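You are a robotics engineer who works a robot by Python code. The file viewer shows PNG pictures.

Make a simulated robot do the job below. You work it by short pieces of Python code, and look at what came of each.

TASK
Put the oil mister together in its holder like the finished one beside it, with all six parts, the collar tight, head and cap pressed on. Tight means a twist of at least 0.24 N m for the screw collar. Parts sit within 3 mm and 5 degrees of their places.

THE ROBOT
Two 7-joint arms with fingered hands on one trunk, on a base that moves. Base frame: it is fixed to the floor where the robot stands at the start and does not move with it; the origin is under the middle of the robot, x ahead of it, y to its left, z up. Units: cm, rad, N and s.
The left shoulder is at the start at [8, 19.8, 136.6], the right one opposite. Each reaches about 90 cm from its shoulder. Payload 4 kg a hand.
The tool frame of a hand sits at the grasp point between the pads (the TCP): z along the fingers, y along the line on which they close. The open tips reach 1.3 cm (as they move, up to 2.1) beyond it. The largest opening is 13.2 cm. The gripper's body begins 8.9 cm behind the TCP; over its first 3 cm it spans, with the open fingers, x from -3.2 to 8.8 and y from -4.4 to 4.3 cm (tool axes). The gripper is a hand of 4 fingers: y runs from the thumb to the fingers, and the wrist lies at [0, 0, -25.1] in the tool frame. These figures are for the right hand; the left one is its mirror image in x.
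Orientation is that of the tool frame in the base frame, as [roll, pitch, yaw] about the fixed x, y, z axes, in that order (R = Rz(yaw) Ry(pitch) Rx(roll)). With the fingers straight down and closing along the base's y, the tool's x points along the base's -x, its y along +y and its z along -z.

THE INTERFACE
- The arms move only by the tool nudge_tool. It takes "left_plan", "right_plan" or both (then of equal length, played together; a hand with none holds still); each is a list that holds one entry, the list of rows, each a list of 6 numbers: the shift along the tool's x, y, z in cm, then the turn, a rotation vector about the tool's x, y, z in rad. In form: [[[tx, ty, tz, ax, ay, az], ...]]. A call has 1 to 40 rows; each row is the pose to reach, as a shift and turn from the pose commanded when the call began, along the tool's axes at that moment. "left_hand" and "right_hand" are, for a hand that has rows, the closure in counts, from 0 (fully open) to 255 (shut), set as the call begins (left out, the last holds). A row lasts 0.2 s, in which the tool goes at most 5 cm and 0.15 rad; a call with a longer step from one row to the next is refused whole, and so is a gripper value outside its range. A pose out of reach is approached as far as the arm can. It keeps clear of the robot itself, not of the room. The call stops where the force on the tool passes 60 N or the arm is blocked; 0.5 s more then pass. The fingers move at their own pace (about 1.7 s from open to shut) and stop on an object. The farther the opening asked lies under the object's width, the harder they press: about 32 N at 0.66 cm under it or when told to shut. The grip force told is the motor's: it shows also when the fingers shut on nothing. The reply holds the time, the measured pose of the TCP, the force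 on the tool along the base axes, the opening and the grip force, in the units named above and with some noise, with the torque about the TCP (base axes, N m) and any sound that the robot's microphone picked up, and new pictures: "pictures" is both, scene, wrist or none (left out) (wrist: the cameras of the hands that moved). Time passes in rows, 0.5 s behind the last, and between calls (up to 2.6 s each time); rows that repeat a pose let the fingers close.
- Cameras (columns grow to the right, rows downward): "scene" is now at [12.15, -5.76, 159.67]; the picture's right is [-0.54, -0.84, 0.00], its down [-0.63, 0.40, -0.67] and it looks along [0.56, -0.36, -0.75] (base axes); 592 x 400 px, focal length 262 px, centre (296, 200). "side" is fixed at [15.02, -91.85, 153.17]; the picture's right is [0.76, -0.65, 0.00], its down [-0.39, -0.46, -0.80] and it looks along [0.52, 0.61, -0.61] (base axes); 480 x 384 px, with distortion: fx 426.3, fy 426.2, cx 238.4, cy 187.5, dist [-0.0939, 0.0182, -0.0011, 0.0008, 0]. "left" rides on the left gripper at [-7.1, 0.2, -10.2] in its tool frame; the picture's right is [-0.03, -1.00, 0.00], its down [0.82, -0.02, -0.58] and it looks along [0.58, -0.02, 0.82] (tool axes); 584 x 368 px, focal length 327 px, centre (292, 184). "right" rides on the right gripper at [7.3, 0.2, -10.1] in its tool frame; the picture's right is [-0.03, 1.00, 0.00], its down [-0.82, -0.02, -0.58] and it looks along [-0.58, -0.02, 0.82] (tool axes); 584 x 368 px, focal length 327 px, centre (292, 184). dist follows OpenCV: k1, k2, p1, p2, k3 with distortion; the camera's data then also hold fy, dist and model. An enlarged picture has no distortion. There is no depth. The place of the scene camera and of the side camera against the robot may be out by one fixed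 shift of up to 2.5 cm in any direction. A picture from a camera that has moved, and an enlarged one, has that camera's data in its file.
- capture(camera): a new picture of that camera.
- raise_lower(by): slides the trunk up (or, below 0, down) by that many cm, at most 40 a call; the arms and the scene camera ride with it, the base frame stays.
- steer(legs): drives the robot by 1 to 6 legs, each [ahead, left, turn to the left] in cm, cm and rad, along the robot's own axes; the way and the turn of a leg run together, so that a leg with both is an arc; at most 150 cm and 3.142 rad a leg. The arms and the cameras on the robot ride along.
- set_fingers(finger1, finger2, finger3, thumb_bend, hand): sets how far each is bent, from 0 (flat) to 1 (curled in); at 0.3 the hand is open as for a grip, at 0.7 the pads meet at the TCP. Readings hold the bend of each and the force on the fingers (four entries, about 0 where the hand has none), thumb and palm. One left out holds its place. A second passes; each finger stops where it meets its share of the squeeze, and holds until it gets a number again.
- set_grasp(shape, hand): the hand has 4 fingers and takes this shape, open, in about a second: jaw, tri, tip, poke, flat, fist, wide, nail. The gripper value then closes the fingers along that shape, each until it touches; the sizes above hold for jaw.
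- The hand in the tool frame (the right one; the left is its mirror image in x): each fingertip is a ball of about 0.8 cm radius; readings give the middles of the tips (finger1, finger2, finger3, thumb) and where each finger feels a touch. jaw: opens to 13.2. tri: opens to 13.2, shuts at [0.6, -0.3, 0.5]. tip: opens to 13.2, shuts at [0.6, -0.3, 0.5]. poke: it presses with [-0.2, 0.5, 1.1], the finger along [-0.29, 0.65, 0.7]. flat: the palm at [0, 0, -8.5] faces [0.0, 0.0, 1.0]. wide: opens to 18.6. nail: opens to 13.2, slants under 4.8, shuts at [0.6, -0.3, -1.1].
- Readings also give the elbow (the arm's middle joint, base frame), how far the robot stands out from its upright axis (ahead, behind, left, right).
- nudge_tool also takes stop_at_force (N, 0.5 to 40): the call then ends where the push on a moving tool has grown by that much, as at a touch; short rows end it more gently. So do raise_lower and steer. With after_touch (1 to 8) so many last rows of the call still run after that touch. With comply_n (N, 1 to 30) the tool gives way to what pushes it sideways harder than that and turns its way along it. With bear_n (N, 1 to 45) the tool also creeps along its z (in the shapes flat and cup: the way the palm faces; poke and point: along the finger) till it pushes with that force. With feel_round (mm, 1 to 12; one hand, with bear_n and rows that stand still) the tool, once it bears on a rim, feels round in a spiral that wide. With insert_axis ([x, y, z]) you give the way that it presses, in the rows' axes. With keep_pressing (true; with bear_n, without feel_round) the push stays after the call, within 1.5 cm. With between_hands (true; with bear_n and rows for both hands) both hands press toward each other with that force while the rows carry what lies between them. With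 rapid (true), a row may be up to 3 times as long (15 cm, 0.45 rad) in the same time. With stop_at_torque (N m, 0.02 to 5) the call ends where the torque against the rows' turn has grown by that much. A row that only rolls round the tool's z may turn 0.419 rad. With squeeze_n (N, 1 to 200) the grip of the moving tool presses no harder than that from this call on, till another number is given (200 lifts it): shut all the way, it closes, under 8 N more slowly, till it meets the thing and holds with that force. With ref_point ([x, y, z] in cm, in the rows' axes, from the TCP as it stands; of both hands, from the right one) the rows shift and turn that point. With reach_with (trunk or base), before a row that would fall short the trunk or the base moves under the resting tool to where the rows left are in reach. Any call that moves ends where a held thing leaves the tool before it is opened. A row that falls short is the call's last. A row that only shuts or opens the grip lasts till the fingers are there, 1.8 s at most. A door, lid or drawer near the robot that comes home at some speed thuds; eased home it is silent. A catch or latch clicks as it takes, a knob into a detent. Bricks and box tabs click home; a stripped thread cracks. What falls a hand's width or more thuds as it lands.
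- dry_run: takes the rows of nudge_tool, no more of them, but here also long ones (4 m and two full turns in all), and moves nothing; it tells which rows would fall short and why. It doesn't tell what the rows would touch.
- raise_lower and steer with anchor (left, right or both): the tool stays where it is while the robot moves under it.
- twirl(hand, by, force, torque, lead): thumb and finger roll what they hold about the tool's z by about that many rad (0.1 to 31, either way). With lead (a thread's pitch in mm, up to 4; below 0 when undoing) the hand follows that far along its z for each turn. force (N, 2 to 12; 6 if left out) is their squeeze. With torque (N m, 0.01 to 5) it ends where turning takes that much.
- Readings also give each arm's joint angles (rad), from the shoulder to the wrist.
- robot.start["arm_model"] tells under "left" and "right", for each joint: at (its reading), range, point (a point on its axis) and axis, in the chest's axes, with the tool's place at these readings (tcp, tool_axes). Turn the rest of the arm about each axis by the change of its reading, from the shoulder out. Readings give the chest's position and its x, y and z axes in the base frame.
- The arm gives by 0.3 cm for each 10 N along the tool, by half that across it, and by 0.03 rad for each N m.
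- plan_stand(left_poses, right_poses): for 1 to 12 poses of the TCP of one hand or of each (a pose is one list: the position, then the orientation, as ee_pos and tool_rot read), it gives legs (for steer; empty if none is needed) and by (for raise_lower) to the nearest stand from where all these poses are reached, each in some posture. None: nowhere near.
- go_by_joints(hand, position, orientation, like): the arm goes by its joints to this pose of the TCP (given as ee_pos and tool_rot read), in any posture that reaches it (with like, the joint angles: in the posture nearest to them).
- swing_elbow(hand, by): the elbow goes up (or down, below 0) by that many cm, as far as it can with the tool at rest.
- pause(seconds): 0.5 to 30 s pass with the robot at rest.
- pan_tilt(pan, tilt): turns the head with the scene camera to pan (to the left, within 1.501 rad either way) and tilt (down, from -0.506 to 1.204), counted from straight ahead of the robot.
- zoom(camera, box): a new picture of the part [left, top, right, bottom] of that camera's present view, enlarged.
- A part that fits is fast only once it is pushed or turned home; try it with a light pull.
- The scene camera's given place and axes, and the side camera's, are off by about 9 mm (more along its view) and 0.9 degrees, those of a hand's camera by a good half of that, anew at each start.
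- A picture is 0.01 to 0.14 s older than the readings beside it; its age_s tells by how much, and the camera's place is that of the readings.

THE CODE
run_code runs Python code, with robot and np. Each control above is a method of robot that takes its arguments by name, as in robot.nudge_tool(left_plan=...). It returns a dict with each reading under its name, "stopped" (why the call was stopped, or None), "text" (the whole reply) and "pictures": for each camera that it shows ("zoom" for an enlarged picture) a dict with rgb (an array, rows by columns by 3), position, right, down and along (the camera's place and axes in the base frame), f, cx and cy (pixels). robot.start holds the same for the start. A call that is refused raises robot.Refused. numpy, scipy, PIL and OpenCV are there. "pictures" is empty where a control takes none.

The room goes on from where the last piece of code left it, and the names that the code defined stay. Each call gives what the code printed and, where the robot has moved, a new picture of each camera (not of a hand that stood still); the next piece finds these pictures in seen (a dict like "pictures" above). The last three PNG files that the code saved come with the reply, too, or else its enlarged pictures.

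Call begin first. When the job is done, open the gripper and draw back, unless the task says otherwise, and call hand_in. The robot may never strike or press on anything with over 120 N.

Request:
begin()

```text
The code runs in /workdir/runs/start0.
time: 0.0
left_ee_pos: [63.6, -1.81, 112.69]
left_tool_rot: [3.14, -0.001, -3.141]
left_force: [0.0, 0.0, -0.4]
left_wrist_torque: [0.0, 0.0, 0.01]
left_width: 13.2
left_grip_force: 0.1
left_shape: jaw
left_bend: [0.3, 0.3, 0.3, 0.3]
left_finger forces: [0.1, 0.0, 0.0, 0.0, 0.0, 0.1]
left_fingertips: [[-1.72, 7.35, 0.57], [1.78, 7.42, 0.49], [1.83, -7.45, 0.49], [-1.79, -7.48, 0.51]]
left_joint angles: [-0.37, 0.934, 0.445, 0.682, 1.854, 2.854, -2.489]
left_elbow: [36.79, 8.81, 126.75]
right_ee_pos: [36.24, -38.76, 98.62]
right_tool_rot: [3.14, -0.001, -3.139]
right_force: [0.7, 0.4, 0.5]
right_wrist_torque: [-0.02, 0.03, 0.01]
right_width: 13.18
right_grip_force: 0.0
right_shape: jaw
right_bend: [0.3, 0.3, 0.3, 0.3]
right_finger forces: [0.1, 0.0, 0.0, 0.1, 0.0, 0.1]
right_fingertips: [[1.85, 7.46, 0.43], [-1.84, 7.47, 0.53], [-1.85, -7.31, 0.45], [1.73, -7.42, 0.51]]
right_joint angles: [0.595, -0.675, 1.508, 1.157, 2.051, 2.634, -0.117]
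right_elbow: [11.59, -22.08, 114.55]
trunk travel left (down, up): [-77.5, 6.5]
robot x, y, heading: [-0.09, 0.04, 0.004]
stands out: [73.1, 27.5, 28.4, 47.1]
chest position: [0.24, -0.13, 136.45]
chest axes: [[1.0, 0.0, -0.0025], [0.0, 1.0, 0.0011], [0.0025, -0.0011, 1.0]]
head pan, tilt: [-0.569, 0.84]
at 0 s; pictures: scene, right, left, side
```

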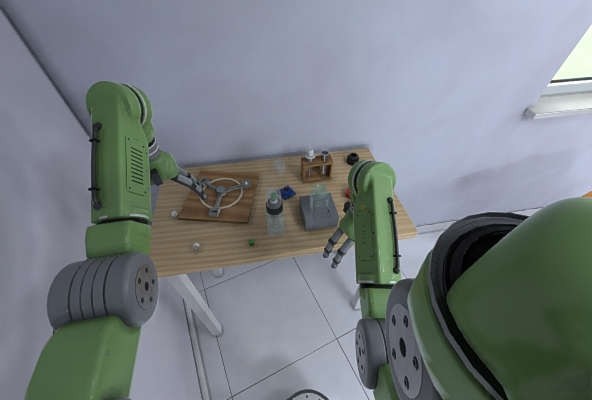

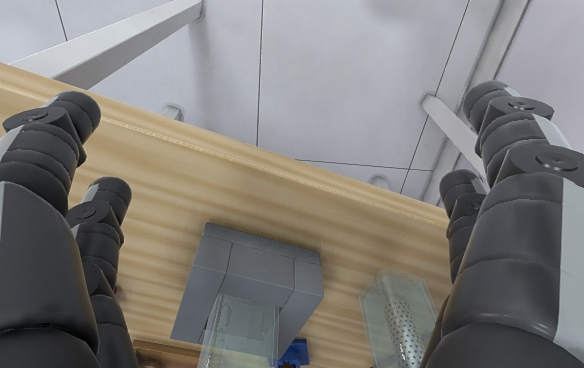

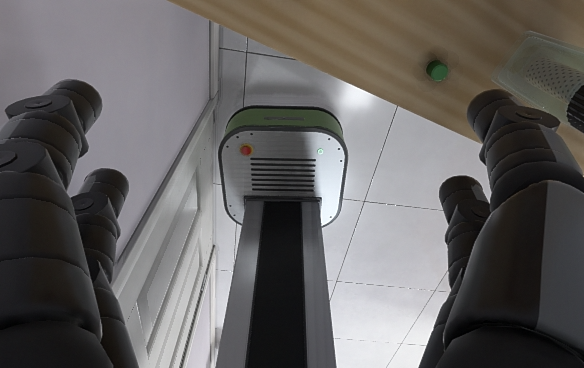

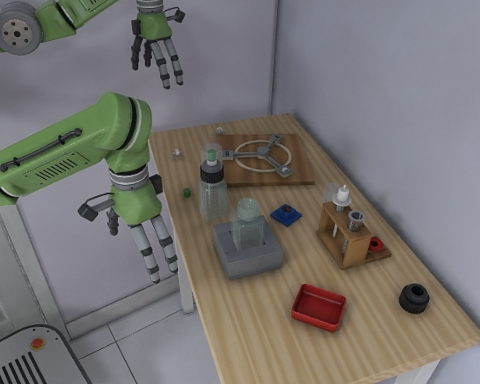

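```python
from PIL import Image
import cv2, json
print(robot.start.keys())
print(robot.start['arm_model'])
def save(p,name):
    Image.fromarray(p['rgb']).save(name)
z=robot.zoom(camera='side',box=[170,120,330,280]); print(z['text']); save(z['pictures']['zoom'],'a.png')
z=robot.zoom(camera='side',box=[300,170,440,330]); save(z['pictures']['zoom'],'b.png')
z=robot.zoom(camera='scene',box=[235,135,385,255]); save(z['pictures']['zoom'],'c.png')
print({k:(v if k!='rgb' else v.shape) for k,v in z['pictures']['zoom'].items()})
```

```text
dict_keys(['stopped', 'text', 'time', 'left_ee_pos', 'left_tool_rot', 'left_force', 'left_wrist_torque', 'left_width', 'left_grip_force', 'left_shape', 'left_bend', 'left_finger forces', 'left_fingertips', 'left_joint angles', 'left_elbow', 'right_ee_pos', 'right_tool_rot', 'right_force', 'right_wrist_torque', 'right_width', 'right_grip_force', 'right_shape', 'right_bend', 'right_finger forces', 'right_fingertips', 'right_joint angles', 'right_elbow', 'trunk travel left (down, up)', 'robot x, y, heading', 'stands out', 'chest position', 'chest axes', 'head pan, tilt', 'pictures', 'arm_model'])
{'left': {'at': [-0.37071, 0.93305, 0.44541, 0.68173, 1.85319, 2.85292, -2.48832], 'range': [[-1.8675, 1.8675], [-1.15192, 2.16421], [-0.45379, 1.65806], [0.03491, 2.56563], [-2.86234, 2.86234], [-2.86234, 2.86234], [-3.00197, 3.00197]], 'point': [[7.64, 19.91, 10.02], [7.67, 19.9, 0.01], [20.27, 15.0, -9.95], [36.27, 8.78, -9.58], [45.88, 5.05, -8.14], [62.93, -1.58, 1.66], [62.95, -1.58, -5.34]], 'axis': [[-0.0025, 0.0011, 1.0], [-0.3622, -0.9321, 0.0001], [-0.3622, -0.9321, 0.0001], [-0.3622, -0.9321, 0.0001], [-0.8216, 0.3192, -0.4724], [-0.6897, 0.5269, 0.4967], [-0.0041, 0.0012, 1.0]], 'slides': [False, False, False, False, False, False, False],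 'tcp': [63.03, -1.61, -23.48], 'tool_axes': [[-1.0, 0.0, -0.0041], [0.0, 1.0, -0.0012], [0.0041, -0.0012, -1.0]]}, 'right': {'at': [0.59603, -0.67597, 1.50831, 1.15663, 2.05059, 2.63335, -0.11659], 'range': [[-1.8675, 1.8675], [-1.15192, 2.16421], [-0.45379, 1.65806], [0.03491, 2.56563], [-2.86234, 2.86234], [-2.86234, 2.86234], [-3.00197, 3.00197]], 'point': [[7.64, -19.6, 10.06], [7.66, -19.61, 0.05], [-1.0, -13.72, -13.07], [11.31, -22.06, -21.68], [19.9, -27.89, -20.98], [35.57, -38.53, -12.5], [35.6, -38.54, -19.5]], 'axis': [[0.0025, -0.0011, -1.0], [-0.5613, -0.8276, -0.0005], [-0.5613, -0.8276, -0.0005], [-0.5613, -0.8276, -0.0005], [0.7553, -0.5125, 0.4085], [0.862, -0.1014, -0.4967], [0.0039, -0.0012, -1.0]], 'slides': [False, False, False, False, False, False, False], 'tcp': [35.67, -38.56, -37.64], 'tool_axes': [[-1.0, 0.0001, -0.0039], [0.0001, 1.0, -0.0012], [0.0039, -0.0012, -1.0]]}}
2.38 times; it has an f, cx and cy of its own
{'position': array([ 12.15,  -5.76, 159.67]), 'right': array([-5.385e-01, -8.427e-01,  4.000e-04]), 'down': array([-0.6291,  0.4017, -0.6655]), 'along': array([ 0.5606, -0.3586, -0.7464]), 'f': 874.9, 'cx': 249.3, 'cy': 216.7, 'age_s': 0.086, 'rgb': (400, 592, 3)}
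at 0 s; pictures: a.png, b.png, c.png
```

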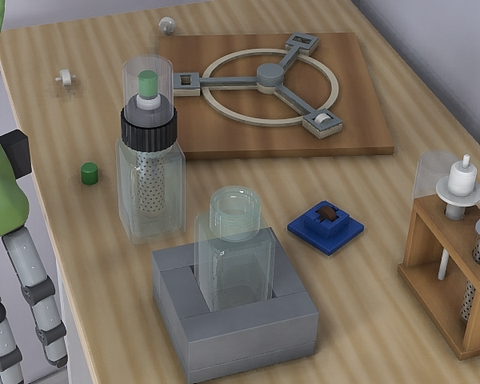

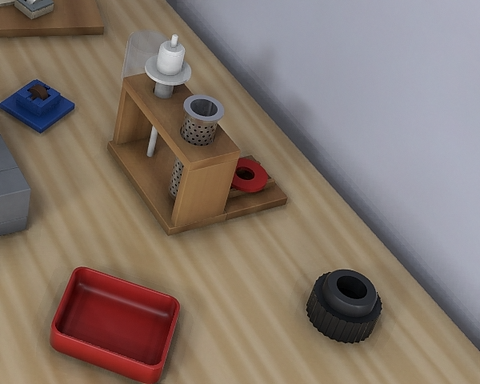

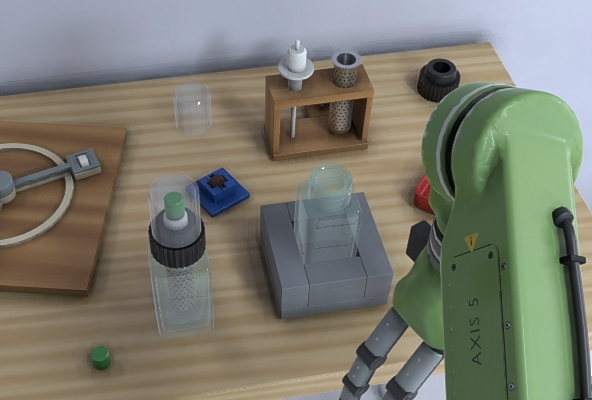

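```python
z=robot.zoom(camera='side',box=[172,140,252,224]); save(z['pictures']['zoom'],'a.png')
z=robot.zoom(camera='side',box=[315,178,400,270]); save(z['pictures']['zoom'],'b.png')
z=robot.zoom(camera='scene',box=[265,140,365,200]); save(z['pictures']['zoom'],'c.png')
```

```text
at 0 s; pictures: a.png, b.png, c.png
```

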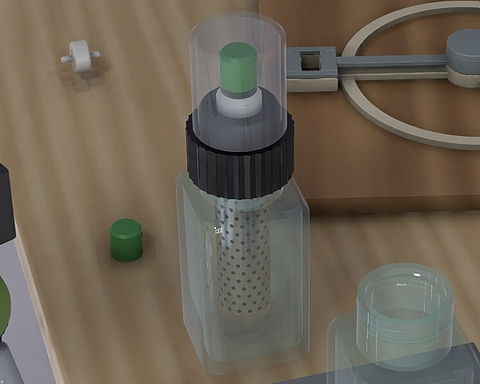

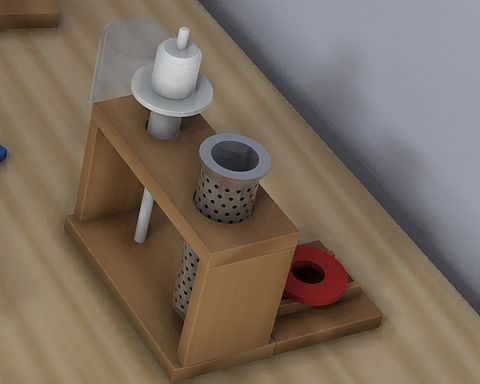

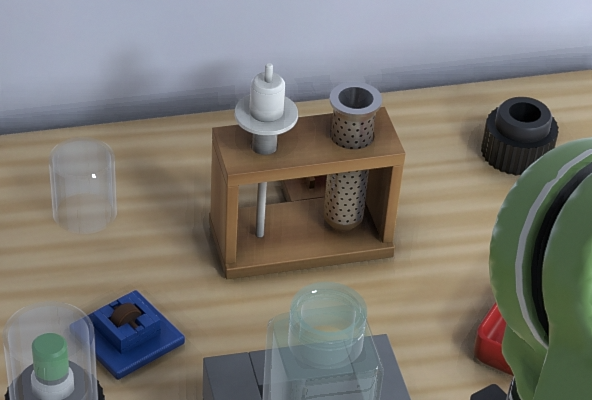

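```python
from scipy.spatial.transform import Rotation as Rot
np.set_printoptions(precision=2, suppress=True, linewidth=150)
def ray(p,u,v):
    d=np.array(p['right'])*(u-p['cx'])/p['f']+np.array(p['down'])*(v-p['cy'])/p.get('fy',p['f'])+np.array(p['along'])
    return np.array(p['position'],float), d/np.linalg.norm(d)
def tri(*obs):
    A=np.zeros((3,3));b=np.zeros(3);rs=[]
    for p,u,v in obs:
        o,d=ray(p,u,v);M=np.eye(3)-np.outer(d,d);A+=M;b+=M@o;rs.append((o,M))
    x=np.linalg.solve(A,b)
    return x,[round(float(np.linalg.norm(M@(x-o))),2) for o,M in rs]
def onz(p,u,v,z):
    o,d=ray(p,u,v);return o+d*(z-o[2])/d[2]
def proj(p,X):
    d=np.array(X,float)-np.array(p['position'])
    zz=d@np.array(p['along'])
    return np.array([p['cx']+p['f']*(d@np.array(p['right']))/zz,p['cy']+p.get('fy',p['f'])*(d@np.array(p['down']))/zz]).T
def Z(cam,box,name=None):
    p=robot.zoom(camera=cam,box=[int(b) for b in box])['pictures']['zoom']
    if name: save(p,name)
    return p
sA=Z('side',[172,140,252,224]); sB=Z('side',[315,178,400,270]); sC=Z('scene',[265,140,365,200])
sD=Z('side',[170,120,330,280]); sE=Z('side',[300,170,440,330]); sF=Z('scene',[235,135,385,255])
print('pump tip',tri((sB,184,30),(sC,269,65)))
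print('sieve top',tri((sB,235,157),(sC,356,98)))
print('collar top',tri((sE,352,286),(sC,524,111)))
print('bottle mouth',tri((sA,405,290),(sC,328,308)))
print('head top',tri((sA,126,228),(sF,100,353)))
print('fin head top',tri((sA,238,52),(sF,174,198)))
print('rack corner',tri((sB,174,383),(sC,394,258)))
print('cap top',tri((sB,135,40),(sC,83,160)))
print('holder top corner',tri((sD,188,347),(sF,392,274)), tri((sD,152,249),(sF,281,289)))
print('holder bottom corner',tri((sD,193,384),(sF,387,303)))
print('gasket',onz(sB,312,274,86))
```

```text
pump tip (array([ 76.39, -53.  , 100.5 ]), [0.5, 0.5])
sieve top (array([ 74.19, -58.48,  97.05]), [0.48, 0.48])
collar top (array([ 74.42, -74.69,  88.78]), [0.4, 0.4])
bottle mouth (array([ 57.81, -43.96,  99.88]), [0.57, 0.57])
head top (array([ 59.8 , -18.74,  87.55]), [0.51, 0.51])
fin head top (array([ 60.71, -28.63, 103.29]), [0.6, 0.6])
rack corner (array([ 70.32, -60.06,  85.07]), [0.5, 0.5])
cap top (array([ 85.38, -44.21,  90.36]), [0.49, 0.49])
holder top corner (array([ 50.32, -47.02,  90.43]), [0.3, 0.3]) (array([ 54.65, -36.36,  91.09]), [0.55, 0.55])
holder bottom corner (array([ 50.5 , -47.12,  85.56]), [0.52, 0.52])
gasket [ 82.01 -60.29  86.  ]
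at 0 s; pictures: 011_zoom.png, 012_zoom.png, 013_zoom.png
```

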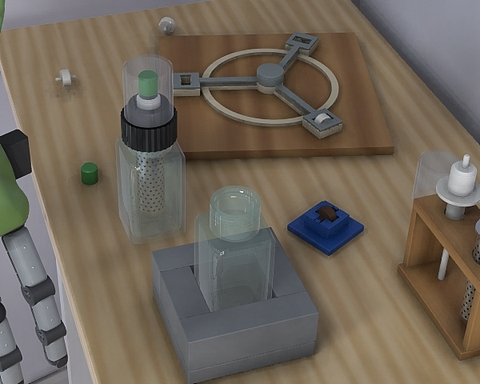

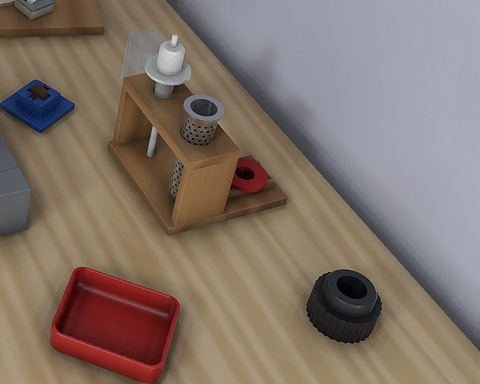

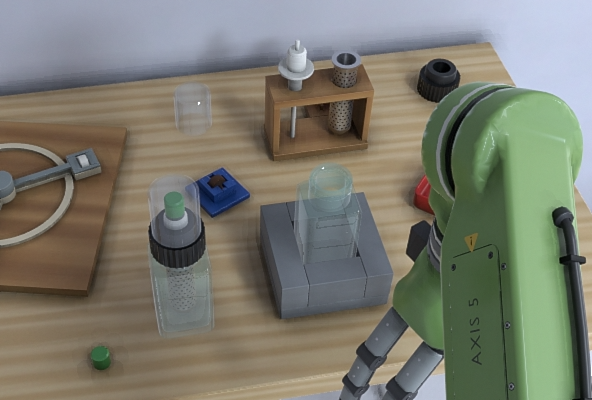

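```python
S=robot.start['pictures']
print({k:(v if k!='rgb' else v.shape) for k,v in S['side'].items()})
sc=S['scene']
for n,(u,v) in dict(fr=(416,235),br=(367,148),fl_vis=(160,277),bl_vis=(182,167)).items(): print(n,onz(sc,u,v,85.3))
for n,(u,v) in dict(leg_fl=(218,333),leg_bl=(218,274),leg_fr=(355,307),base=(308,391)).items(): print(n,onz(sc,u,v,0), onz(sc,u,v,25))
sl=S['left']
for (u,v) in [(222,115),(345,115),(283,105),(228,222),(340,222)]: print('base',onz(sl,u,v,25),onz(sl,u,v,35))
sr=S['right']
for (u,v) in [(195,5),(428,102),(172,108),(378,180)]: print('legs',onz(sr,u,v,0))
def down(yaw): return [np.pi,0,np.pi+yaw]
poses=[[76.4,-53,112]+down(-0.4),[74.4,-74.7,88]+down(-0.4),[57.8,-44,118]+down(-0.4),[59.8,-18.7,86]+down(-0.4),[85.4,-44.2,88]+down(-0.4),[82,-60.3,87]+down(-0.4)]
r=robot.plan_stand(right_poses=poses); print(r['text'])
r=robot.pan_tilt(pan=0.0,tilt=1.2); save(r['pictures']['scene'],'a.png')
r=robot.pan_tilt(pan=-0.57,tilt=0.84)
```

```text
{'position': array([ 15.02, -91.85, 153.17]), 'right': array([ 0.76, -0.65,  0.  ]), 'down': array([-0.39, -0.46, -0.8 ]), 'along': array([ 0.52,  0.61, -0.61]), 'f': 426.3, 'cx': 238.4, 'cy': 187.5, 'fy': 426.2, 'dist': array([-0.09,  0.02, -0.  ,  0.  ,  0.  ]), 'model': 'radial', 'age_s': 0.082, 'rgb': (384, 480, 3)}
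fr [ 32.69 -67.24  85.3 ]
br [ 77.46 -86.38  85.3 ]
fl_vis [63.88  9.7  85.3 ]
bl_vis [110.15 -10.6   85.3 ]
leg_fl [71.36  8.29  0.  ] [62.09  6.09 25.  ]
leg_bl [105.01  -4.9    0.  ] [90.47 -5.03 25.  ]
leg_fr [ 40.89 -66.06   0.  ] [ 36.39 -56.62  25.  ]
base [ 22.3  -19.36   0.  ] [ 20.71 -17.23  25.  ]
base [27.52 19.48 25.  ] [31.91 17.31 35.  ]
base [ 28.52 -19.88  25.  ] [ 32.81 -18.04  35.  ]
base [31.37 -0.01 25.  ] [35.37 -0.19 35.  ]
base [-18.34  21.58  25.  ] [-9.27 19.19 35.  ]
base [-17.21 -23.35  25.  ] [ -8.25 -21.16  35.  ]
legs [ 40.59 -67.28   0.  ]
legs [72.25  7.55  0.  ]
legs [ 72.04 -81.6    0.  ]
legs [104.7   -5.66   0.  ]
legs: None
by: None
at 3 s; pictures: scene, side, a.png
```

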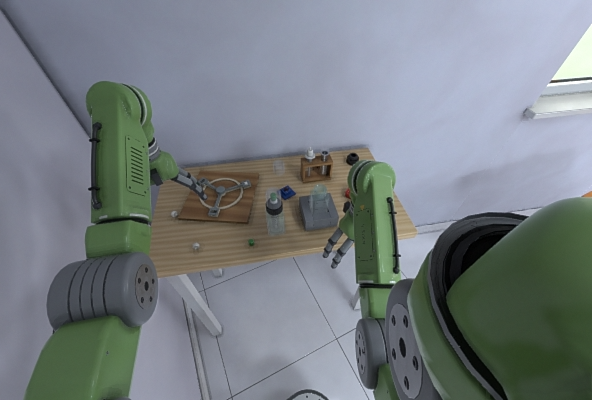

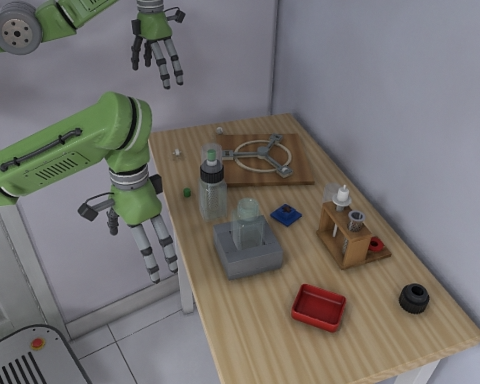

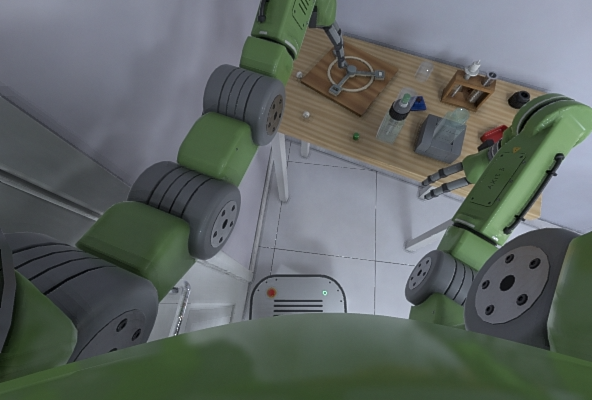

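```python
AM=robot.start['arm_model']
from scipy.optimize import least_squares
def fk(side,q,allp=False):
    m=AM[side];R=np.eye(3);t=np.zeros(3);pts=[]
    for i in range(7):
        a=np.array(m['axis'][i]);a=a/np.linalg.norm(a);p=np.array(m['point'][i])
        pts.append(R@p+t)
        Ri=Rot.from_rotvec(a*(q[i]-m['at'][i])).as_matrix()
        t=t+R@(p-Ri@p);R=R@Ri
    T=R@np.array(m['tcp'])+t;A=R@np.array(m['tool_axes']).T
    return (T,A,np.array(pts)) if allp else (T,A)
def ik(side,P,Rt,q0=None,w=0.02):
    m=AM[side];rg=np.array(m['range']);q0=np.array(m['at'] if q0 is None else q0)
    q0=np.clip(q0,rg[:,0]+1e-3,rg[:,1]-1e-3)
    def f(q):
        T,A=fk(side,q);return np.r_[T-P,30*Rot.from_matrix(A@Rt.T).as_rotvec(),w*(q-q0)]
    s=least_squares(f,q0,bounds=(rg[:,0],rg[:,1]),max_nfev=60)
    return s.x,np.linalg.norm(s.fun[:6])
def Rdown(yaw): return Rot.from_euler('xyz',[np.pi,0,np.pi+yaw]).as_matrix()
for dz in [-55,-50,-45,-40,-35,-30,-25,-20,-15,-10]:
    row=[]
    for d in range(15,70,5):
        q,e=ik('right',np.array([7.64+d,-19.6,dz]),Rdown(0.6))
        row.append('%4.1f'%e)
    print(dz,' '.join(row))
print(list(range(15,70,5)))
```

```text
-55  0.0  0.0  0.0  0.0  0.0  0.0  0.0  0.0  0.0  1.9  5.5
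-50  0.0  0.0  0.0  0.0  0.0  0.0  0.0  0.0  0.0  0.2  3.9
-45  0.0  0.0  0.0  0.0  0.0  0.0  0.0  0.0  0.0  0.0  2.6
-40  0.0  0.0  0.0  0.0  0.0  0.0  0.0  0.0  0.0  0.0  1.5
-35  2.1  1.2  0.0  0.0  0.0  0.0  0.0  0.0  0.0  0.0  0.8
-30  5.7  4.9  2.7  2.9  2.3  0.4  0.0  0.0  0.0  0.0  0.4
-25  9.2  8.5  6.3  6.5  6.0  4.0  0.4  0.0  0.0  0.0  0.2
-20 12.7 11.9  9.9  9.9  9.5  7.2  2.7  0.0  0.0  0.0  0.4
-15 16.3 15.1 13.4 13.3 13.0  9.1  4.5  1.8  0.0  0.0  0.8
-10 19.8 18.3 16.8 16.7 16.4 11.0  6.9  4.5  1.9  0.0  1.6
[15, 20, 25, 30, 35, 40, 45, 50, 55, 60, 65]
at 3 s; pictures: none, as the robot has not moved
```

```python
last={}
def upd(r):
    global last
    last=r; return r
def pose(side,r=None):
    r=r or last
    return np.array(r[side+'_ee_pos'],float),Rot.from_euler('xyz',r[side+'_tool_rot']).as_matrix()
def brief(r,side='right'):
    P,R=pose(side,r)
    yaw=np.arctan2(R[1,1],R[0,1])-np.pi/2; yaw=(yaw+np.pi)%(2*np.pi)-np.pi
    print(side,'P',P,'yaw %.3f'%yaw,'zax',np.round(R[:,2],3).tolist(),'F',r[side+'_force'],'T',r[side+'_wrist_torque'],'w',r[side+'_width'],'g',r[side+'_grip_force'],'stop',r['stopped'])
    ex=[l for l in r['text'].split('\n') if not (l.startswith(('left_','right_','time','trunk travel','robot x','stands out','chest ','head pan')))]
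    if ex: print('   ',ex)
def rows_to(side,P,R=None,step=2.5,astep=0.12,hold=0):
    P0,R0=pose(side)
    R=R0 if R is None else R
    d=R0.T@(np.array(P,float)-P0);a=Rot.from_matrix(R0.T@R).as_rotvec()
    n=int(max(1,np.ceil(max(np.linalg.norm(d)/step,np.linalg.norm(a)/astep))))
    n=min(n,40-hold)
    rows=[list(map(float,np.r_[d,a]*(i+1)/n)) for i in range(n)]
    return rows+[rows[-1]]*hold
def move(side,P,R=None,step=2.5,astep=0.12,hold=0,quiet=False,**kw):
    r=upd(robot.nudge_tool(**{side+'_plan':[rows_to(side,P,R,step,astep,hold)]},**kw))
    if not quiet: brief(r,side)
    return r
def dry(side,P,R=None):
    print(robot.dry_run(**{side+'_plan':[rows_to(side,P,R)]})['text'])
r=upd(robot.raise_lower(by=6.0)); print(r['text'])
TY=-0.385
U=np.array([np.cos(TY),np.sin(TY),0]);V=np.array([-np.sin(TY),np.cos(TY),0]);ZZ=np.array([0,0,1.])
dry('right',[42,-40,112],Rdown(TY))
r=move('right',[42,-40,112],Rdown(TY))
r=move('right',[54,-42.5,112],Rdown(TY))
print(r['text'])
```

```text
time: 4.1
left_ee_pos: [63.58, -1.84, 118.7]
left_tool_rot: [3.14, -0.003, -3.141]
left_force: [-0.3, 0.3, 0.3]
left_wrist_torque: [-0.02, 0.04, 0.01]
left_width: 13.2
left_grip_force: 0.0
left_shape: jaw
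left_bend: [0.3, 0.3, 0.3, 0.3]
left_finger forces: [0.1, 0.0, 0.0, 0.0, 0.1, 0.1]
left_fingertips: [[-1.72, 7.35, 0.57], [1.78, 7.42, 0.49], [1.83, -7.45, 0.49], [-1.79, -7.48, 0.51]]
left_joint angles: [-0.37, 0.935, 0.457, 0.667, 1.85, 2.855, -2.491]
left_elbow: [36.46, 8.5, 132.92]
right_ee_pos: [36.25, -38.77, 104.63]
right_tool_rot: [3.14, -0.001, -3.139]
right_force: [0.6, -0.1, -0.5]
right_wrist_torque: [-0.01, -0.01, -0.04]
right_width: 13.18
right_grip_force: 0.1
right_shape: jaw
right_bend: [0.3, 0.3, 0.3, 0.3]
right_finger forces: [0.0, 0.1, 0.1, 0.0, 0.0, 0.0]
right_fingertips: [[1.85, 7.46, 0.43], [-1.84, 7.47, 0.53], [-1.85, -7.31, 0.45], [1.73, -7.42, 0.51]]
right_joint angles: [0.595, -0.679, 1.524, 1.145, 2.046, 2.639, -0.12]
right_elbow: [11.51, -22.19, 120.58]
trunk travel left (down, up): [-83.5, 0.5]
robot x, y, heading: [-0.09, 0.04, 0.004]
stands out: [73.1, 27.5, 28.4, 47.1]
chest position: [0.5, -0.23, 142.24]
chest axes: [[1.0, 0.0, -0.0028], [0.0, 1.0, 0.0011], [0.0028, -0.0011, 1.0]]
head pan, tilt: [-0.569, 0.84]
right hand would fall short: row 4 (row 4: joint 3, 6 at its end (1 is at the shoulder); short by 0.9 cm and 0.035 rad; no clear posture reaches the last pose from here; it does with the base 0.0 cm ahead and 10.0 to the left; it does with the tool turned by [-0.244, 0.105, 0.0] rad about the base axes; with reach_with the robot looks for a place from which the rows are in reach)
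right fingertips at the last pose, as now bent (base frame): [[42.9, -32.4, 111.6], [46.3, -33.7, 111.6], [40.7, -47.4, 111.6], [37.3, -46.1, 111.6]]
right P [ 41.39 -39.87 111.34] yaw -0.353 zax [0.001, -0.001, -1.0] F [-1.1, -0.4, -0.3] T [-0.02, -0.03, 0.01] w 13.18 g 0.1 stop None
    ['right hand out of reach, approached as far as the arm can: row 4 (row 4: joint 3, 6 at its end (1 is at the shoulder); short by 1.0 cm and 0.035 rad)', "right joints allow a turn about the tool's z of: [2.793, -2.967]"]
right P [ 53.87 -42.38 112.01] yaw -0.382 zax [0.001, -0.008, -1.0] F [-0.2, 0.6, -0.5] T [-0.01, -0.02, -0.02] w 13.18 g 0.0 stop None
    ["right joints allow a turn about the tool's z of: [2.793, -3.665]"]
time: 7.8
left_ee_pos: [63.59, -1.87, 118.74]
left_tool_rot: [3.14, -0.003, -3.141]
left_force: [-0.3, -0.2, -0.3]
left_wrist_torque: [-0.01, -0.02, -0.02]
left_width: 13.2
left_grip_force: 0.0
left_shape: jaw
left_bend: [0.3, 0.3, 0.3, 0.3]
left_finger forces: [0.1, 0.0, 0.1, 0.1, 0.1, 0.0]
left_fingertips: [[-1.72, 7.35, 0.57], [1.78, 7.42, 0.49], [1.83, -7.45, 0.49], [-1.79, -7.48, 0.51]]
left_joint angles: [-0.372, 0.922, 0.443, 0.693, 1.861, 2.845, -2.482]
left_elbow: [36.49, 8.89, 133.12]
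right_ee_pos: [53.87, -42.38, 112.01]
right_tool_rot: [-3.135, 0.004, 2.76]
right_force: [-0.2, 0.6, -0.5]
right_wrist_torque: [-0.01, -0.02, -0.02]
right_width: 13.18
right_grip_force: 0.0
right_shape: jaw
right_bend: [0.3, 0.3, 0.3, 0.3]
right_finger forces: [0.0, 0.1, 0.1, 0.1, 0.1, 0.1]
right_fingertips: [[1.85, 7.46, 0.43], [-1.84, 7.47, 0.53], [-1.85, -7.31, 0.45], [1.73, -7.42, 0.51]]
right_joint angles: [0.457, 0.248, 1.196, 0.545, 2.056, 2.62, 0.414]
right_elbow: [27.04, -29.16, 128.06]
right joints allow a turn about the tool's z of: [2.793, -3.665]
trunk travel left (down, up): [-83.5, 0.5]
robot x, y, heading: [-0.09, 0.04, 0.004]
stands out: [73.1, 27.5, 28.4, 51.1]
chest position: [0.57, -0.15, 143.16]
chest axes: [[1.0, 0.0, -0.0034], [0.0, 1.0, 0.0014], [0.0034, -0.0014, 1.0]]
head pan, tilt: [-0.569, 0.84]
at 8 s; pictures: scene, right, left, side
```

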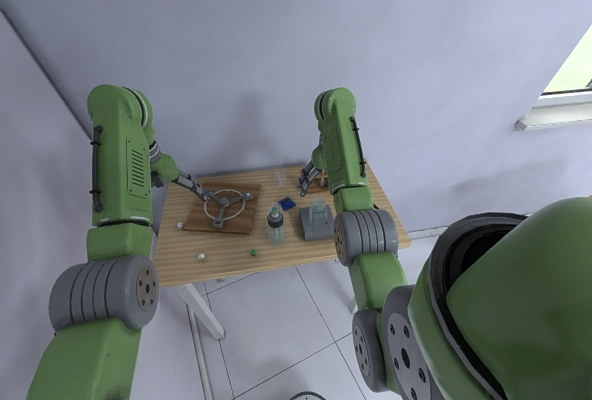

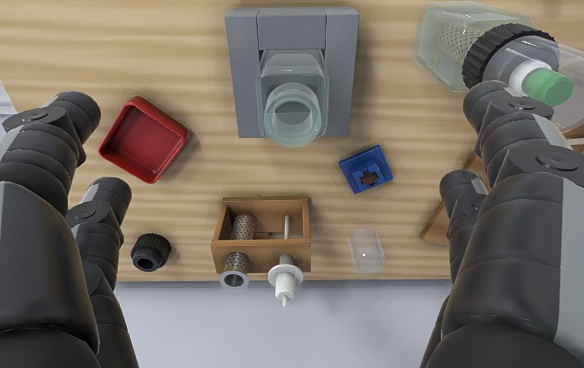

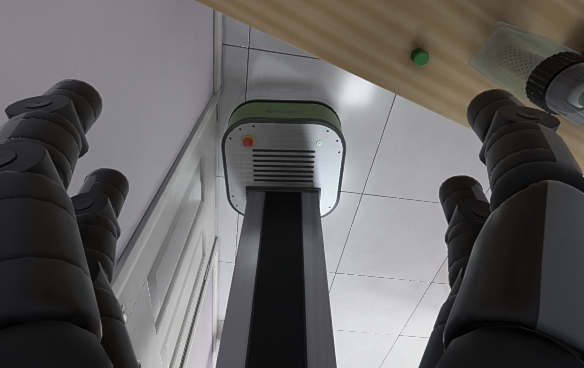

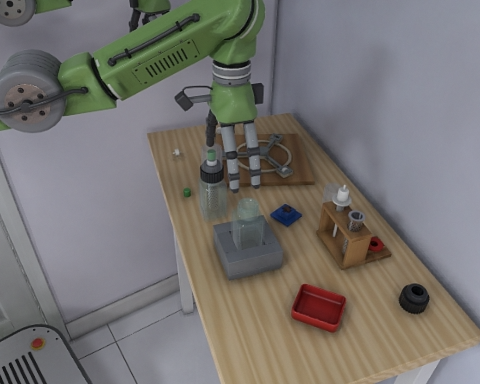

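```python
print({k:(v if k!='rgb' else v.shape) for k,v in seen['right'].items()})
a=Z('right',[232,70,352,160],'a.png')
b=Z('right',[195,190,345,315],'b.png')
c=Z('right',[410,0,584,130],'c.png')
print({k:(v if k!='rgb' else v.shape) for k,v in a.items()})
import os; print(os.listdir('.'))
```

```text
{'position': array([ 47.26, -39.47, 121.96]), 'right': array([ 0.4 ,  0.92, -0.01]), 'down': array([ 0.75, -0.32,  0.58]), 'along': array([ 0.53, -0.23, -0.81]), 'f': 326.7, 'cx': 292.0, 'cy': 184.0, 'age_s': 0.101, 'rgb': (368, 584, 3)}
{'position': array([ 47.26, -39.47, 121.96]), 'right': array([ 0.4 ,  0.92, -0.01]), 'down': array([ 0.75, -0.32,  0.58]), 'along': array([ 0.53, -0.23, -0.81]), 'f': 1335.9, 'cx': 292.0, 'cy': 466.1, 'age_s': 0.101, 'rgb': (368, 584, 3)}
['now.json', '.link', '.new', 'a.png', '.mark', 'c.png', '.shown', 'printed.txt', 'pics', 'b.png']
at 8 s; pictures: a.png, b.png, c.png
```

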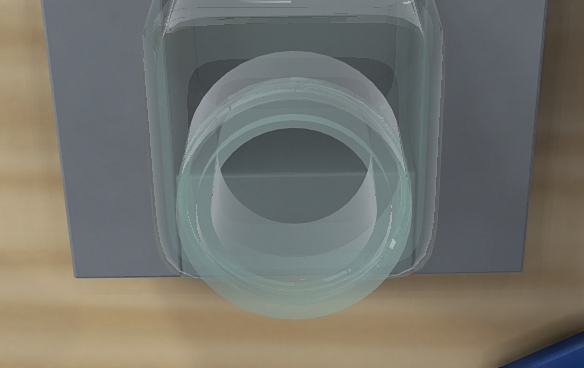

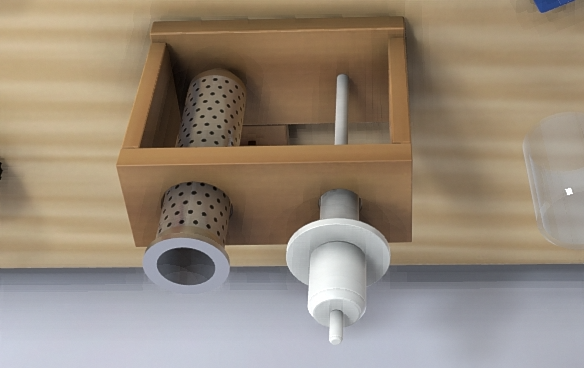

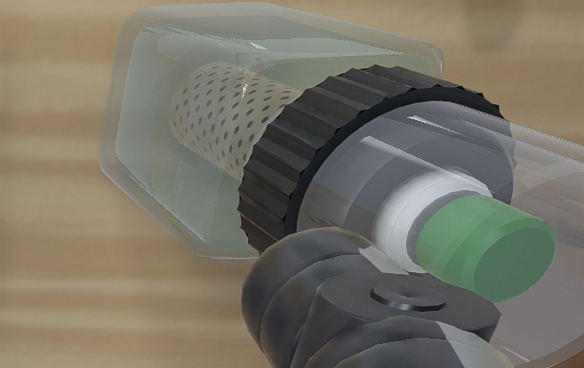

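```python
CORR={}
def corr(p,cam,x=None):
    x=CORR.get(cam) if x is None else x
    q=dict(p)
    if x is None: return q
    A=np.c_[p['right'],p['down'],p['along']]
    A2=A@Rot.from_rotvec(x[3:6]).as_matrix()
    q['position']=np.array(p['position'])+A@x[:3]
    q['right'],q['down'],q['along']=A2.T
    if len(x)>6:
        q['f']=p['f']*(1+x[6])
    return q
def Zat(cam,X,half,name=None,base=None):
    b=base or robot.capture(camera=cam)['pictures'][cam]
    bc=corr(b,cam)
    H,W=b['rgb'].shape[:2]
    uv=proj(bc,X);d=(np.array(X)-bc['position'])@bc['along']
    hv=max(b['f']*half/d,H/12.);hu=hv*W/H
    hu=min(hu,W/2);hv=min(hv,H/2)
    u=np.clip(uv[0],hu,W-hu);v=np.clip(uv[1],hv,H-hv)
    p=Z(cam,[round(u-hu),round(v-hv),round(u+hu),round(v+hv)],name)
    p['cam']=cam
    return p
def montage(ims,name,cols=2):
    ims=[i['rgb'] if isinstance(i,dict) else i for i in ims]
    H=max(i.shape[0] for i in ims);W=max(i.shape[1] for i in ims)
    rows=(len(ims)+cols-1)//cols
    M=np.zeros((rows*H,cols*W,3),np.uint8)
    for k,i in enumerate(ims): M[(k//cols)*H:(k//cols)*H+i.shape[0],(k%cols)*W:(k%cols)*W+i.shape[1]]=i
    Image.fromarray(M).save(name)
B0=np.array([57.8,-44,99.9])
views=[]
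def grab():
    r=upd(robot.pause(seconds=0.5))
    b=robot.capture(camera='right')['pictures']['right']
    v=dict(r=r,full=b,holder=Zat('right',[57.8,-44,91],9,base=b),mouth=Zat('right',B0,3,base=b))
    views.append(v);return v
grab()
for yaw,off in [(TY,0),(TY+1.0,0),(TY+2.0,0),(TY+3.0,0),(TY-1.0,0),(TY-2.0,0)]:
    if yaw==TY-1.0: move('right',[57.8,-44,112],Rdown(TY+1.0),quiet=True)
    r=move('right',[57.8,-44,112],Rdown(yaw))
    grab()
montage([v['holder'] for v in views[:4]],'a.png');montage([v['holder'] for v in views[4:]],'b.png')
montage([v['mouth'] for v in views[1:]],'c.png',cols=3)
```

```text
right P [ 57.8  -43.89 111.87] yaw -0.381 zax [0.003, 0.007, -1.0] F [-0.4, -0.1, -0.5] T [0.01, -0.01, 0.01] w 13.18 g 0.0 stop None
    ["right joints allow a turn about the tool's z of: [2.793, -3.665]"]
right P [ 57.84 -44.15 111.89] yaw 0.609 zax [-0.007, -0.0, -1.0] F [-0.2, 0.2, -0.3] T [0.0, 0.02, 0.01] w 13.18 g 0.0 stop None
    ["right joints allow a turn about the tool's z of: [3.665, -2.618]"]
right P [ 57.8  -43.87 111.98] yaw 1.625 zax [-0.001, -0.002, -1.0] F [0.4, 0.4, -0.9] T [0.01, 0.01, 0.0] w 13.18 g 0.0 stop None
    ["right joints allow a turn about the tool's z of: [4.712, -1.571]"]
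right P [ 57.71 -43.87 112.1 ] yaw 2.614 zax [0.005, 0.002, -1.0] F [0.5, -0.3, 0.4] T [-0.02, 0.0, -0.03] w 13.18 g 0.0 stop None
    ["right joints allow a turn about the tool's z of: [5.76, -0.698]"]
right P [ 57.74 -44.11 111.9 ] yaw -1.390 zax [0.006, -0.004, -1.0] F [-0.4, -0.3, -0.4] T [-0.01, 0.02, -0.02] w 13.18 g 0.0 stop None
    ["right joints allow a turn about the tool's z of: [1.745, -4.538]"]
right P [ 57.8  -43.9  111.68] yaw -2.381 zax [-0.004, 0.004, -1.0] F [-0.5, -0.1, -0.7] T [0.01, -0.02, -0.02] w 13.18 g 0.1 stop None
    ["right joints allow a turn about the tool's z of: [0.698, -5.585]"]
at 30 s; pictures: scene, right, side, a.png, b.png, c.png
```

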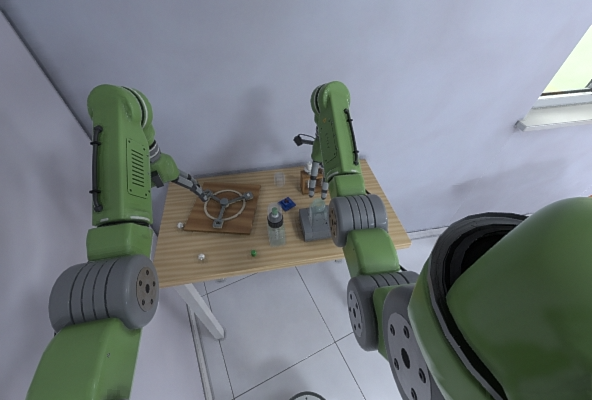

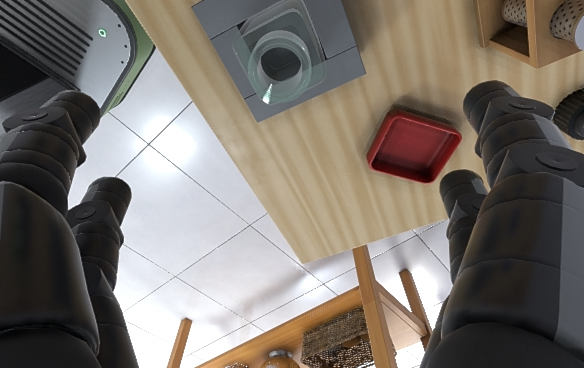

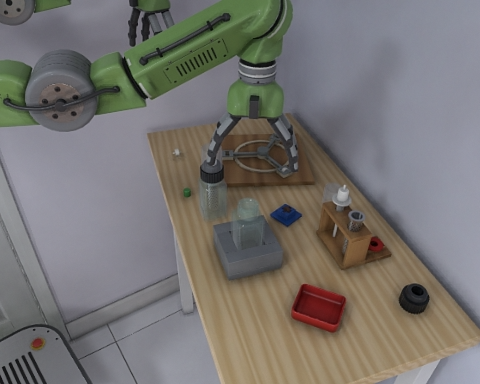

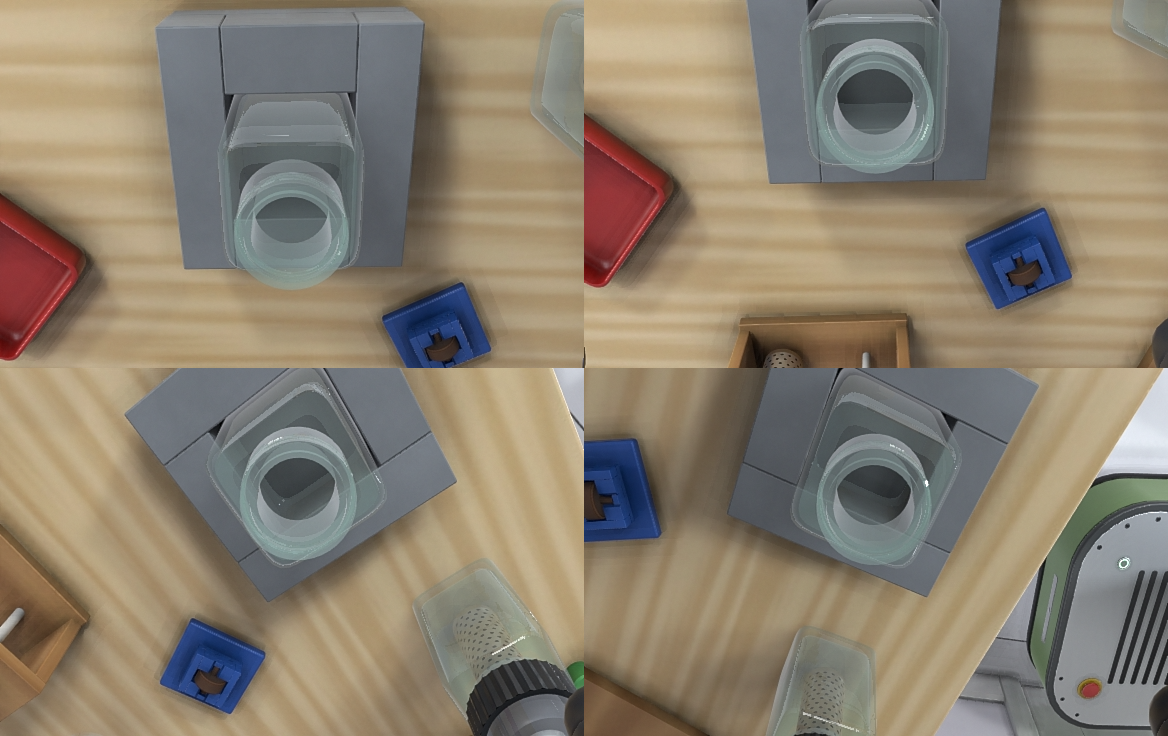

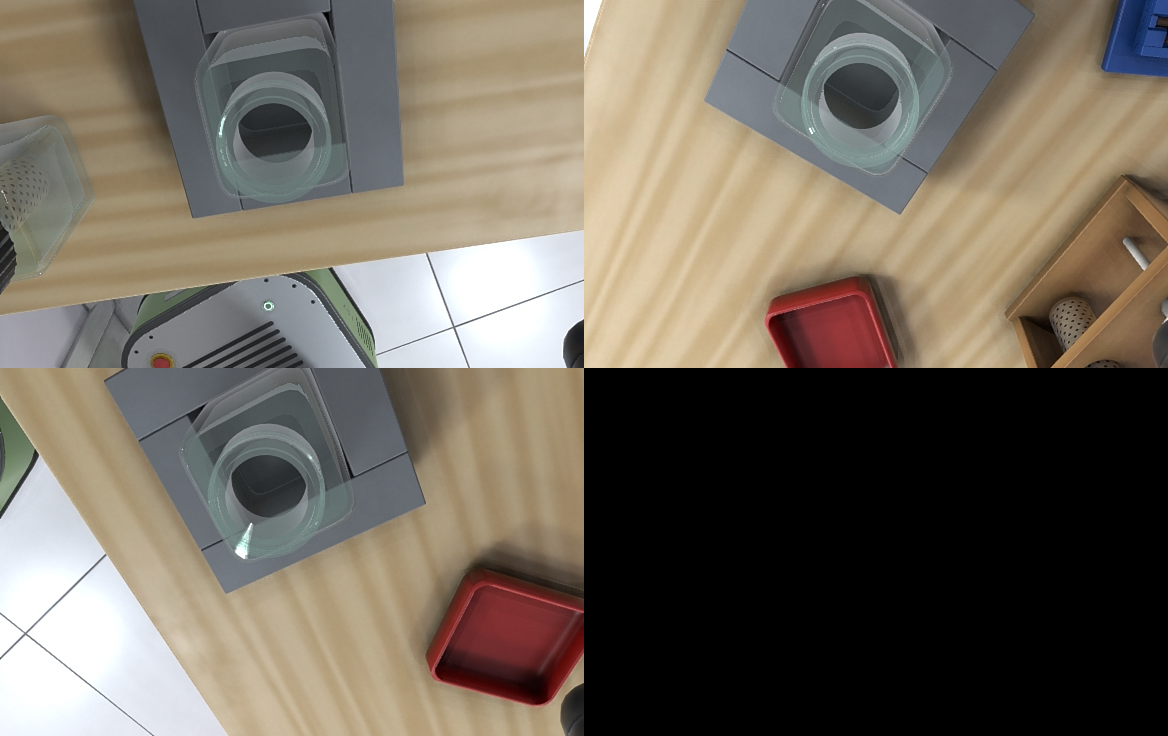

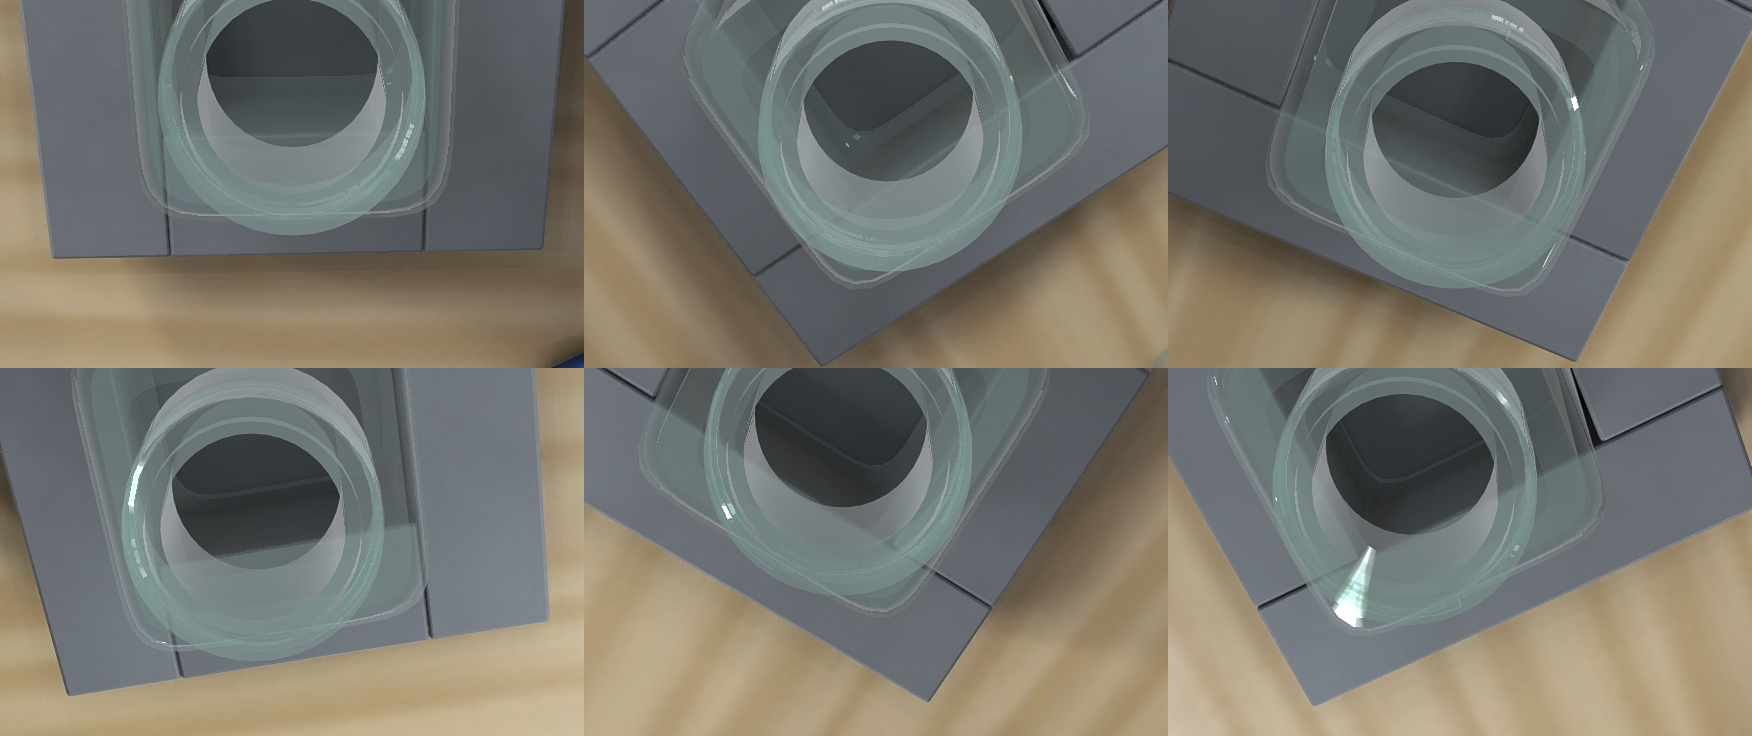

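```python
H_=lambda i:views[i]['holder'];M_=lambda i:views[i]['mouth']
obs=[(H_(0),'FR',157,27),(H_(0),'FL',424,23),(H_(0),'BR',184,268),(H_(0),'BL',403,266),(H_(0),'b1',383,318),(H_(0),'b2',463,283),(H_(0),'b3',491,343),
(H_(1),'BR',185,183),(H_(1),'BL',402,179),(H_(1),'b1',382,243),(H_(1),'b2',460,208),(H_(1),'b3',488,276),(H_(1),'b4',415,309),
(H_(2),'BR',125,46),(H_(2),'BL',270,233),(H_(2),'FL',456,113),(H_(2),'b1',192,251),(H_(2),'b2',265,282),(H_(2),'b3',230,345),(H_(2),'b4',161,311),
(H_(3),'BL',144,145),(H_(3),'FL',344,229),(H_(3),'FR',454,18),(H_(4),'FL',192,217),(H_(4),'FR',403,184),
(H_(5),'FR',121,100),(H_(5),'BR',317,213),(H_(5),'BL',451,14),(H_(6),'FL',105,13),(H_(6),'FR',226,225),(H_(6),'BR',426,135),
(M_(1),'BR',53,257),(M_(1),'BL',543,248),(M_(2),'BL',239,366),(M_(3),'FL',409,360),(M_(4),'FL',68,327),(M_(4),'FR',549,252),(M_(5),'BR',345,334),(M_(6),'FR',146,338)]
def BA(obs,cam='right',x0=None,verbose=True):
    names=sorted(set(o[1] for o in obs))
    X0=np.array([tri(*[(o[0],o[2],o[3]) for o in obs if o[1]==n])[0] for n in names])
    def f(x):
        X=x[6:].reshape(-1,3);res=[]
        for p,n,u,v in obs:
            q=corr(p,cam,x[:6]);Xi=X[names.index(n)]
            d=(Xi-q['position'])@q['along']
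            res+=list((proj(q,Xi)-[u,v])*d/q['f']/0.04)
        return np.r_[res,x[:3]/0.4,x[3:6]/0.008]
    s=least_squares(f,np.r_[np.zeros(6),X0.ravel()],loss='soft_l1')
    C=np.linalg.inv(s.jac.T@s.jac);sd=np.sqrt(np.diag(C))
    X=dict(zip(names,s.x[6:].reshape(-1,3)))
    if verbose:
        print('corr',np.round(s.x[:6],4).tolist(),'sd',np.round(sd[:6],4).tolist())
        for i,n in enumerate(names): print(n,X[n],sd[6+3*i:9+3*i])
        print('res cm',(s.fun[:-6]*0.04).reshape(-1,2).round(2).tolist())
    return s.x[:6],X
x,X=BA(obs)
for v in views: print(v['r']['right_ee_pos'],v['r']['right_tool_rot'],v['full']['position'],v['holder']['position'],v['mouth']['position'],v['full']['along'].tolist(),v['mouth']['along'].tolist())
```

```text
corr [0.1795, 0.6094, 0.7557, 0.0043, 0.0081, -0.0038] sd [0.203, 0.6077, 0.8223, 0.0062, 0.006, 0.0053]
BL [ 64.93 -40.29  90.91] [0.07 0.06 0.99]
BR [ 60.7  -51.    90.63] [0.05 0.06 0.98]
FL [ 54.34 -36.04  90.74] [0.05 0.06 0.98]
FR [ 50.03 -46.67  90.71] [0.05 0.05 0.98]
b1 [ 70.8  -42.68  85.77] [0.17 0.09 1.03]
b2 [ 70.43 -37.29  85.52] [0.15 0.1  1.03]
b3 [ 76.17 -36.71  85.36] [0.28 0.14 1.09]
b4 [ 76.72 -42.11  85.25] [0.52 0.12 1.44]
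res cm [[-0.04, 0.01], [0.01, -0.0], [0.06, 0.01], [-0.01, -0.01], [0.01, 0.0], [-0.02, -0.02], [0.04, 0.34], [0.04, -0.0], [0.02, 0.0], [0.01, 0.1], [-0.0, -0.01], [-0.0, -0.01], [-0.02, -0.12], [-0.02, -0.11], [-0.05, -0.03], [0.0, -0.12], [0.02, -0.09], [-0.01, 0.08], [-0.0, -0.16], [-0.02, 0.15], [-0.03, 0.21], [-0.07, 0.06], [0.03, 0.06], [0.11, 0.01], [0.03, 0.01], [-0.02, 0.09], [-0.03, 0.12], [0.01, 0.07], [-0.01, 0.0], [-0.01, -0.02], [-0.03, -0.02], [0.01, -0.01], [0.03, -0.01], [0.03, -0.09], [-0.04, 0.08], [0.07, -0.05], [-0.02, -0.05], [0.01, 0.02], [-0.01, -0.07]]
[53.91, -42.43, 111.97] [-3.135, 0.006, 2.76] [ 47.31 -39.49 121.99] [ 47.31 -39.49 121.99] [ 47.31 -39.49 121.99] [0.5314, -0.2344, -0.8141] [0.5314, -0.2344, -0.8141]
[57.84, -43.98, 112.07] [3.134, 0.0, 2.761] [ 51.25 -41.06 122.01] [ 51.25 -41.06 122.01] [ 51.25 -41.06 122.01] [0.5318, -0.2261, -0.8162] [0.5318, -0.2261, -0.8162]
[57.86, -44.15, 111.87] [3.139, -0.005, -2.536] [ 51.85 -47.97 122.05] [ 51.85 -47.97 122.05] [ 51.85 -47.97 122.05] [0.4791, 0.317, -0.8185] [0.4791, 0.317, -0.8185]
[57.77, -43.86, 111.96] [3.139, 0.002, -1.523] [ 57.95 -51.13 122.01] [ 57.95 -51.13 122.01] [ 57.95 -51.13 122.01] [-0.0162, 0.5758, -0.8175] [-0.0162, 0.5758, -0.8175]
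[57.7, -43.9, 112.07] [-3.138, -0.002, -0.534] [ 63.95 -47.85 122.28] [ 63.95 -47.85 122.28] [ 63.95 -47.85 122.28] [-0.4863, 0.3067, -0.8182] [-0.4863, 0.3067, -0.8182]
[57.77, -44.19, 112.2] [3.136, 0.007, 1.756] [ 56.6  -36.87 122.2 ] [ 56.6  -36.87 122.2 ] [ 56.6  -36.87 122.2 ] [0.0984, -0.5727, -0.8138] [0.0984, -0.5727, -0.8138]
[57.81, -43.9, 111.71] [-3.136, 0.0, 0.761] [ 63.3  -39.12 121.86] [ 63.3  -39.12 121.86] [ 63.3  -39.12 121.86] [-0.432, -0.3833, -0.8164] [-0.432, -0.3833, -0.8164]
at 30 s; pictures: none, as the robot has not moved
```

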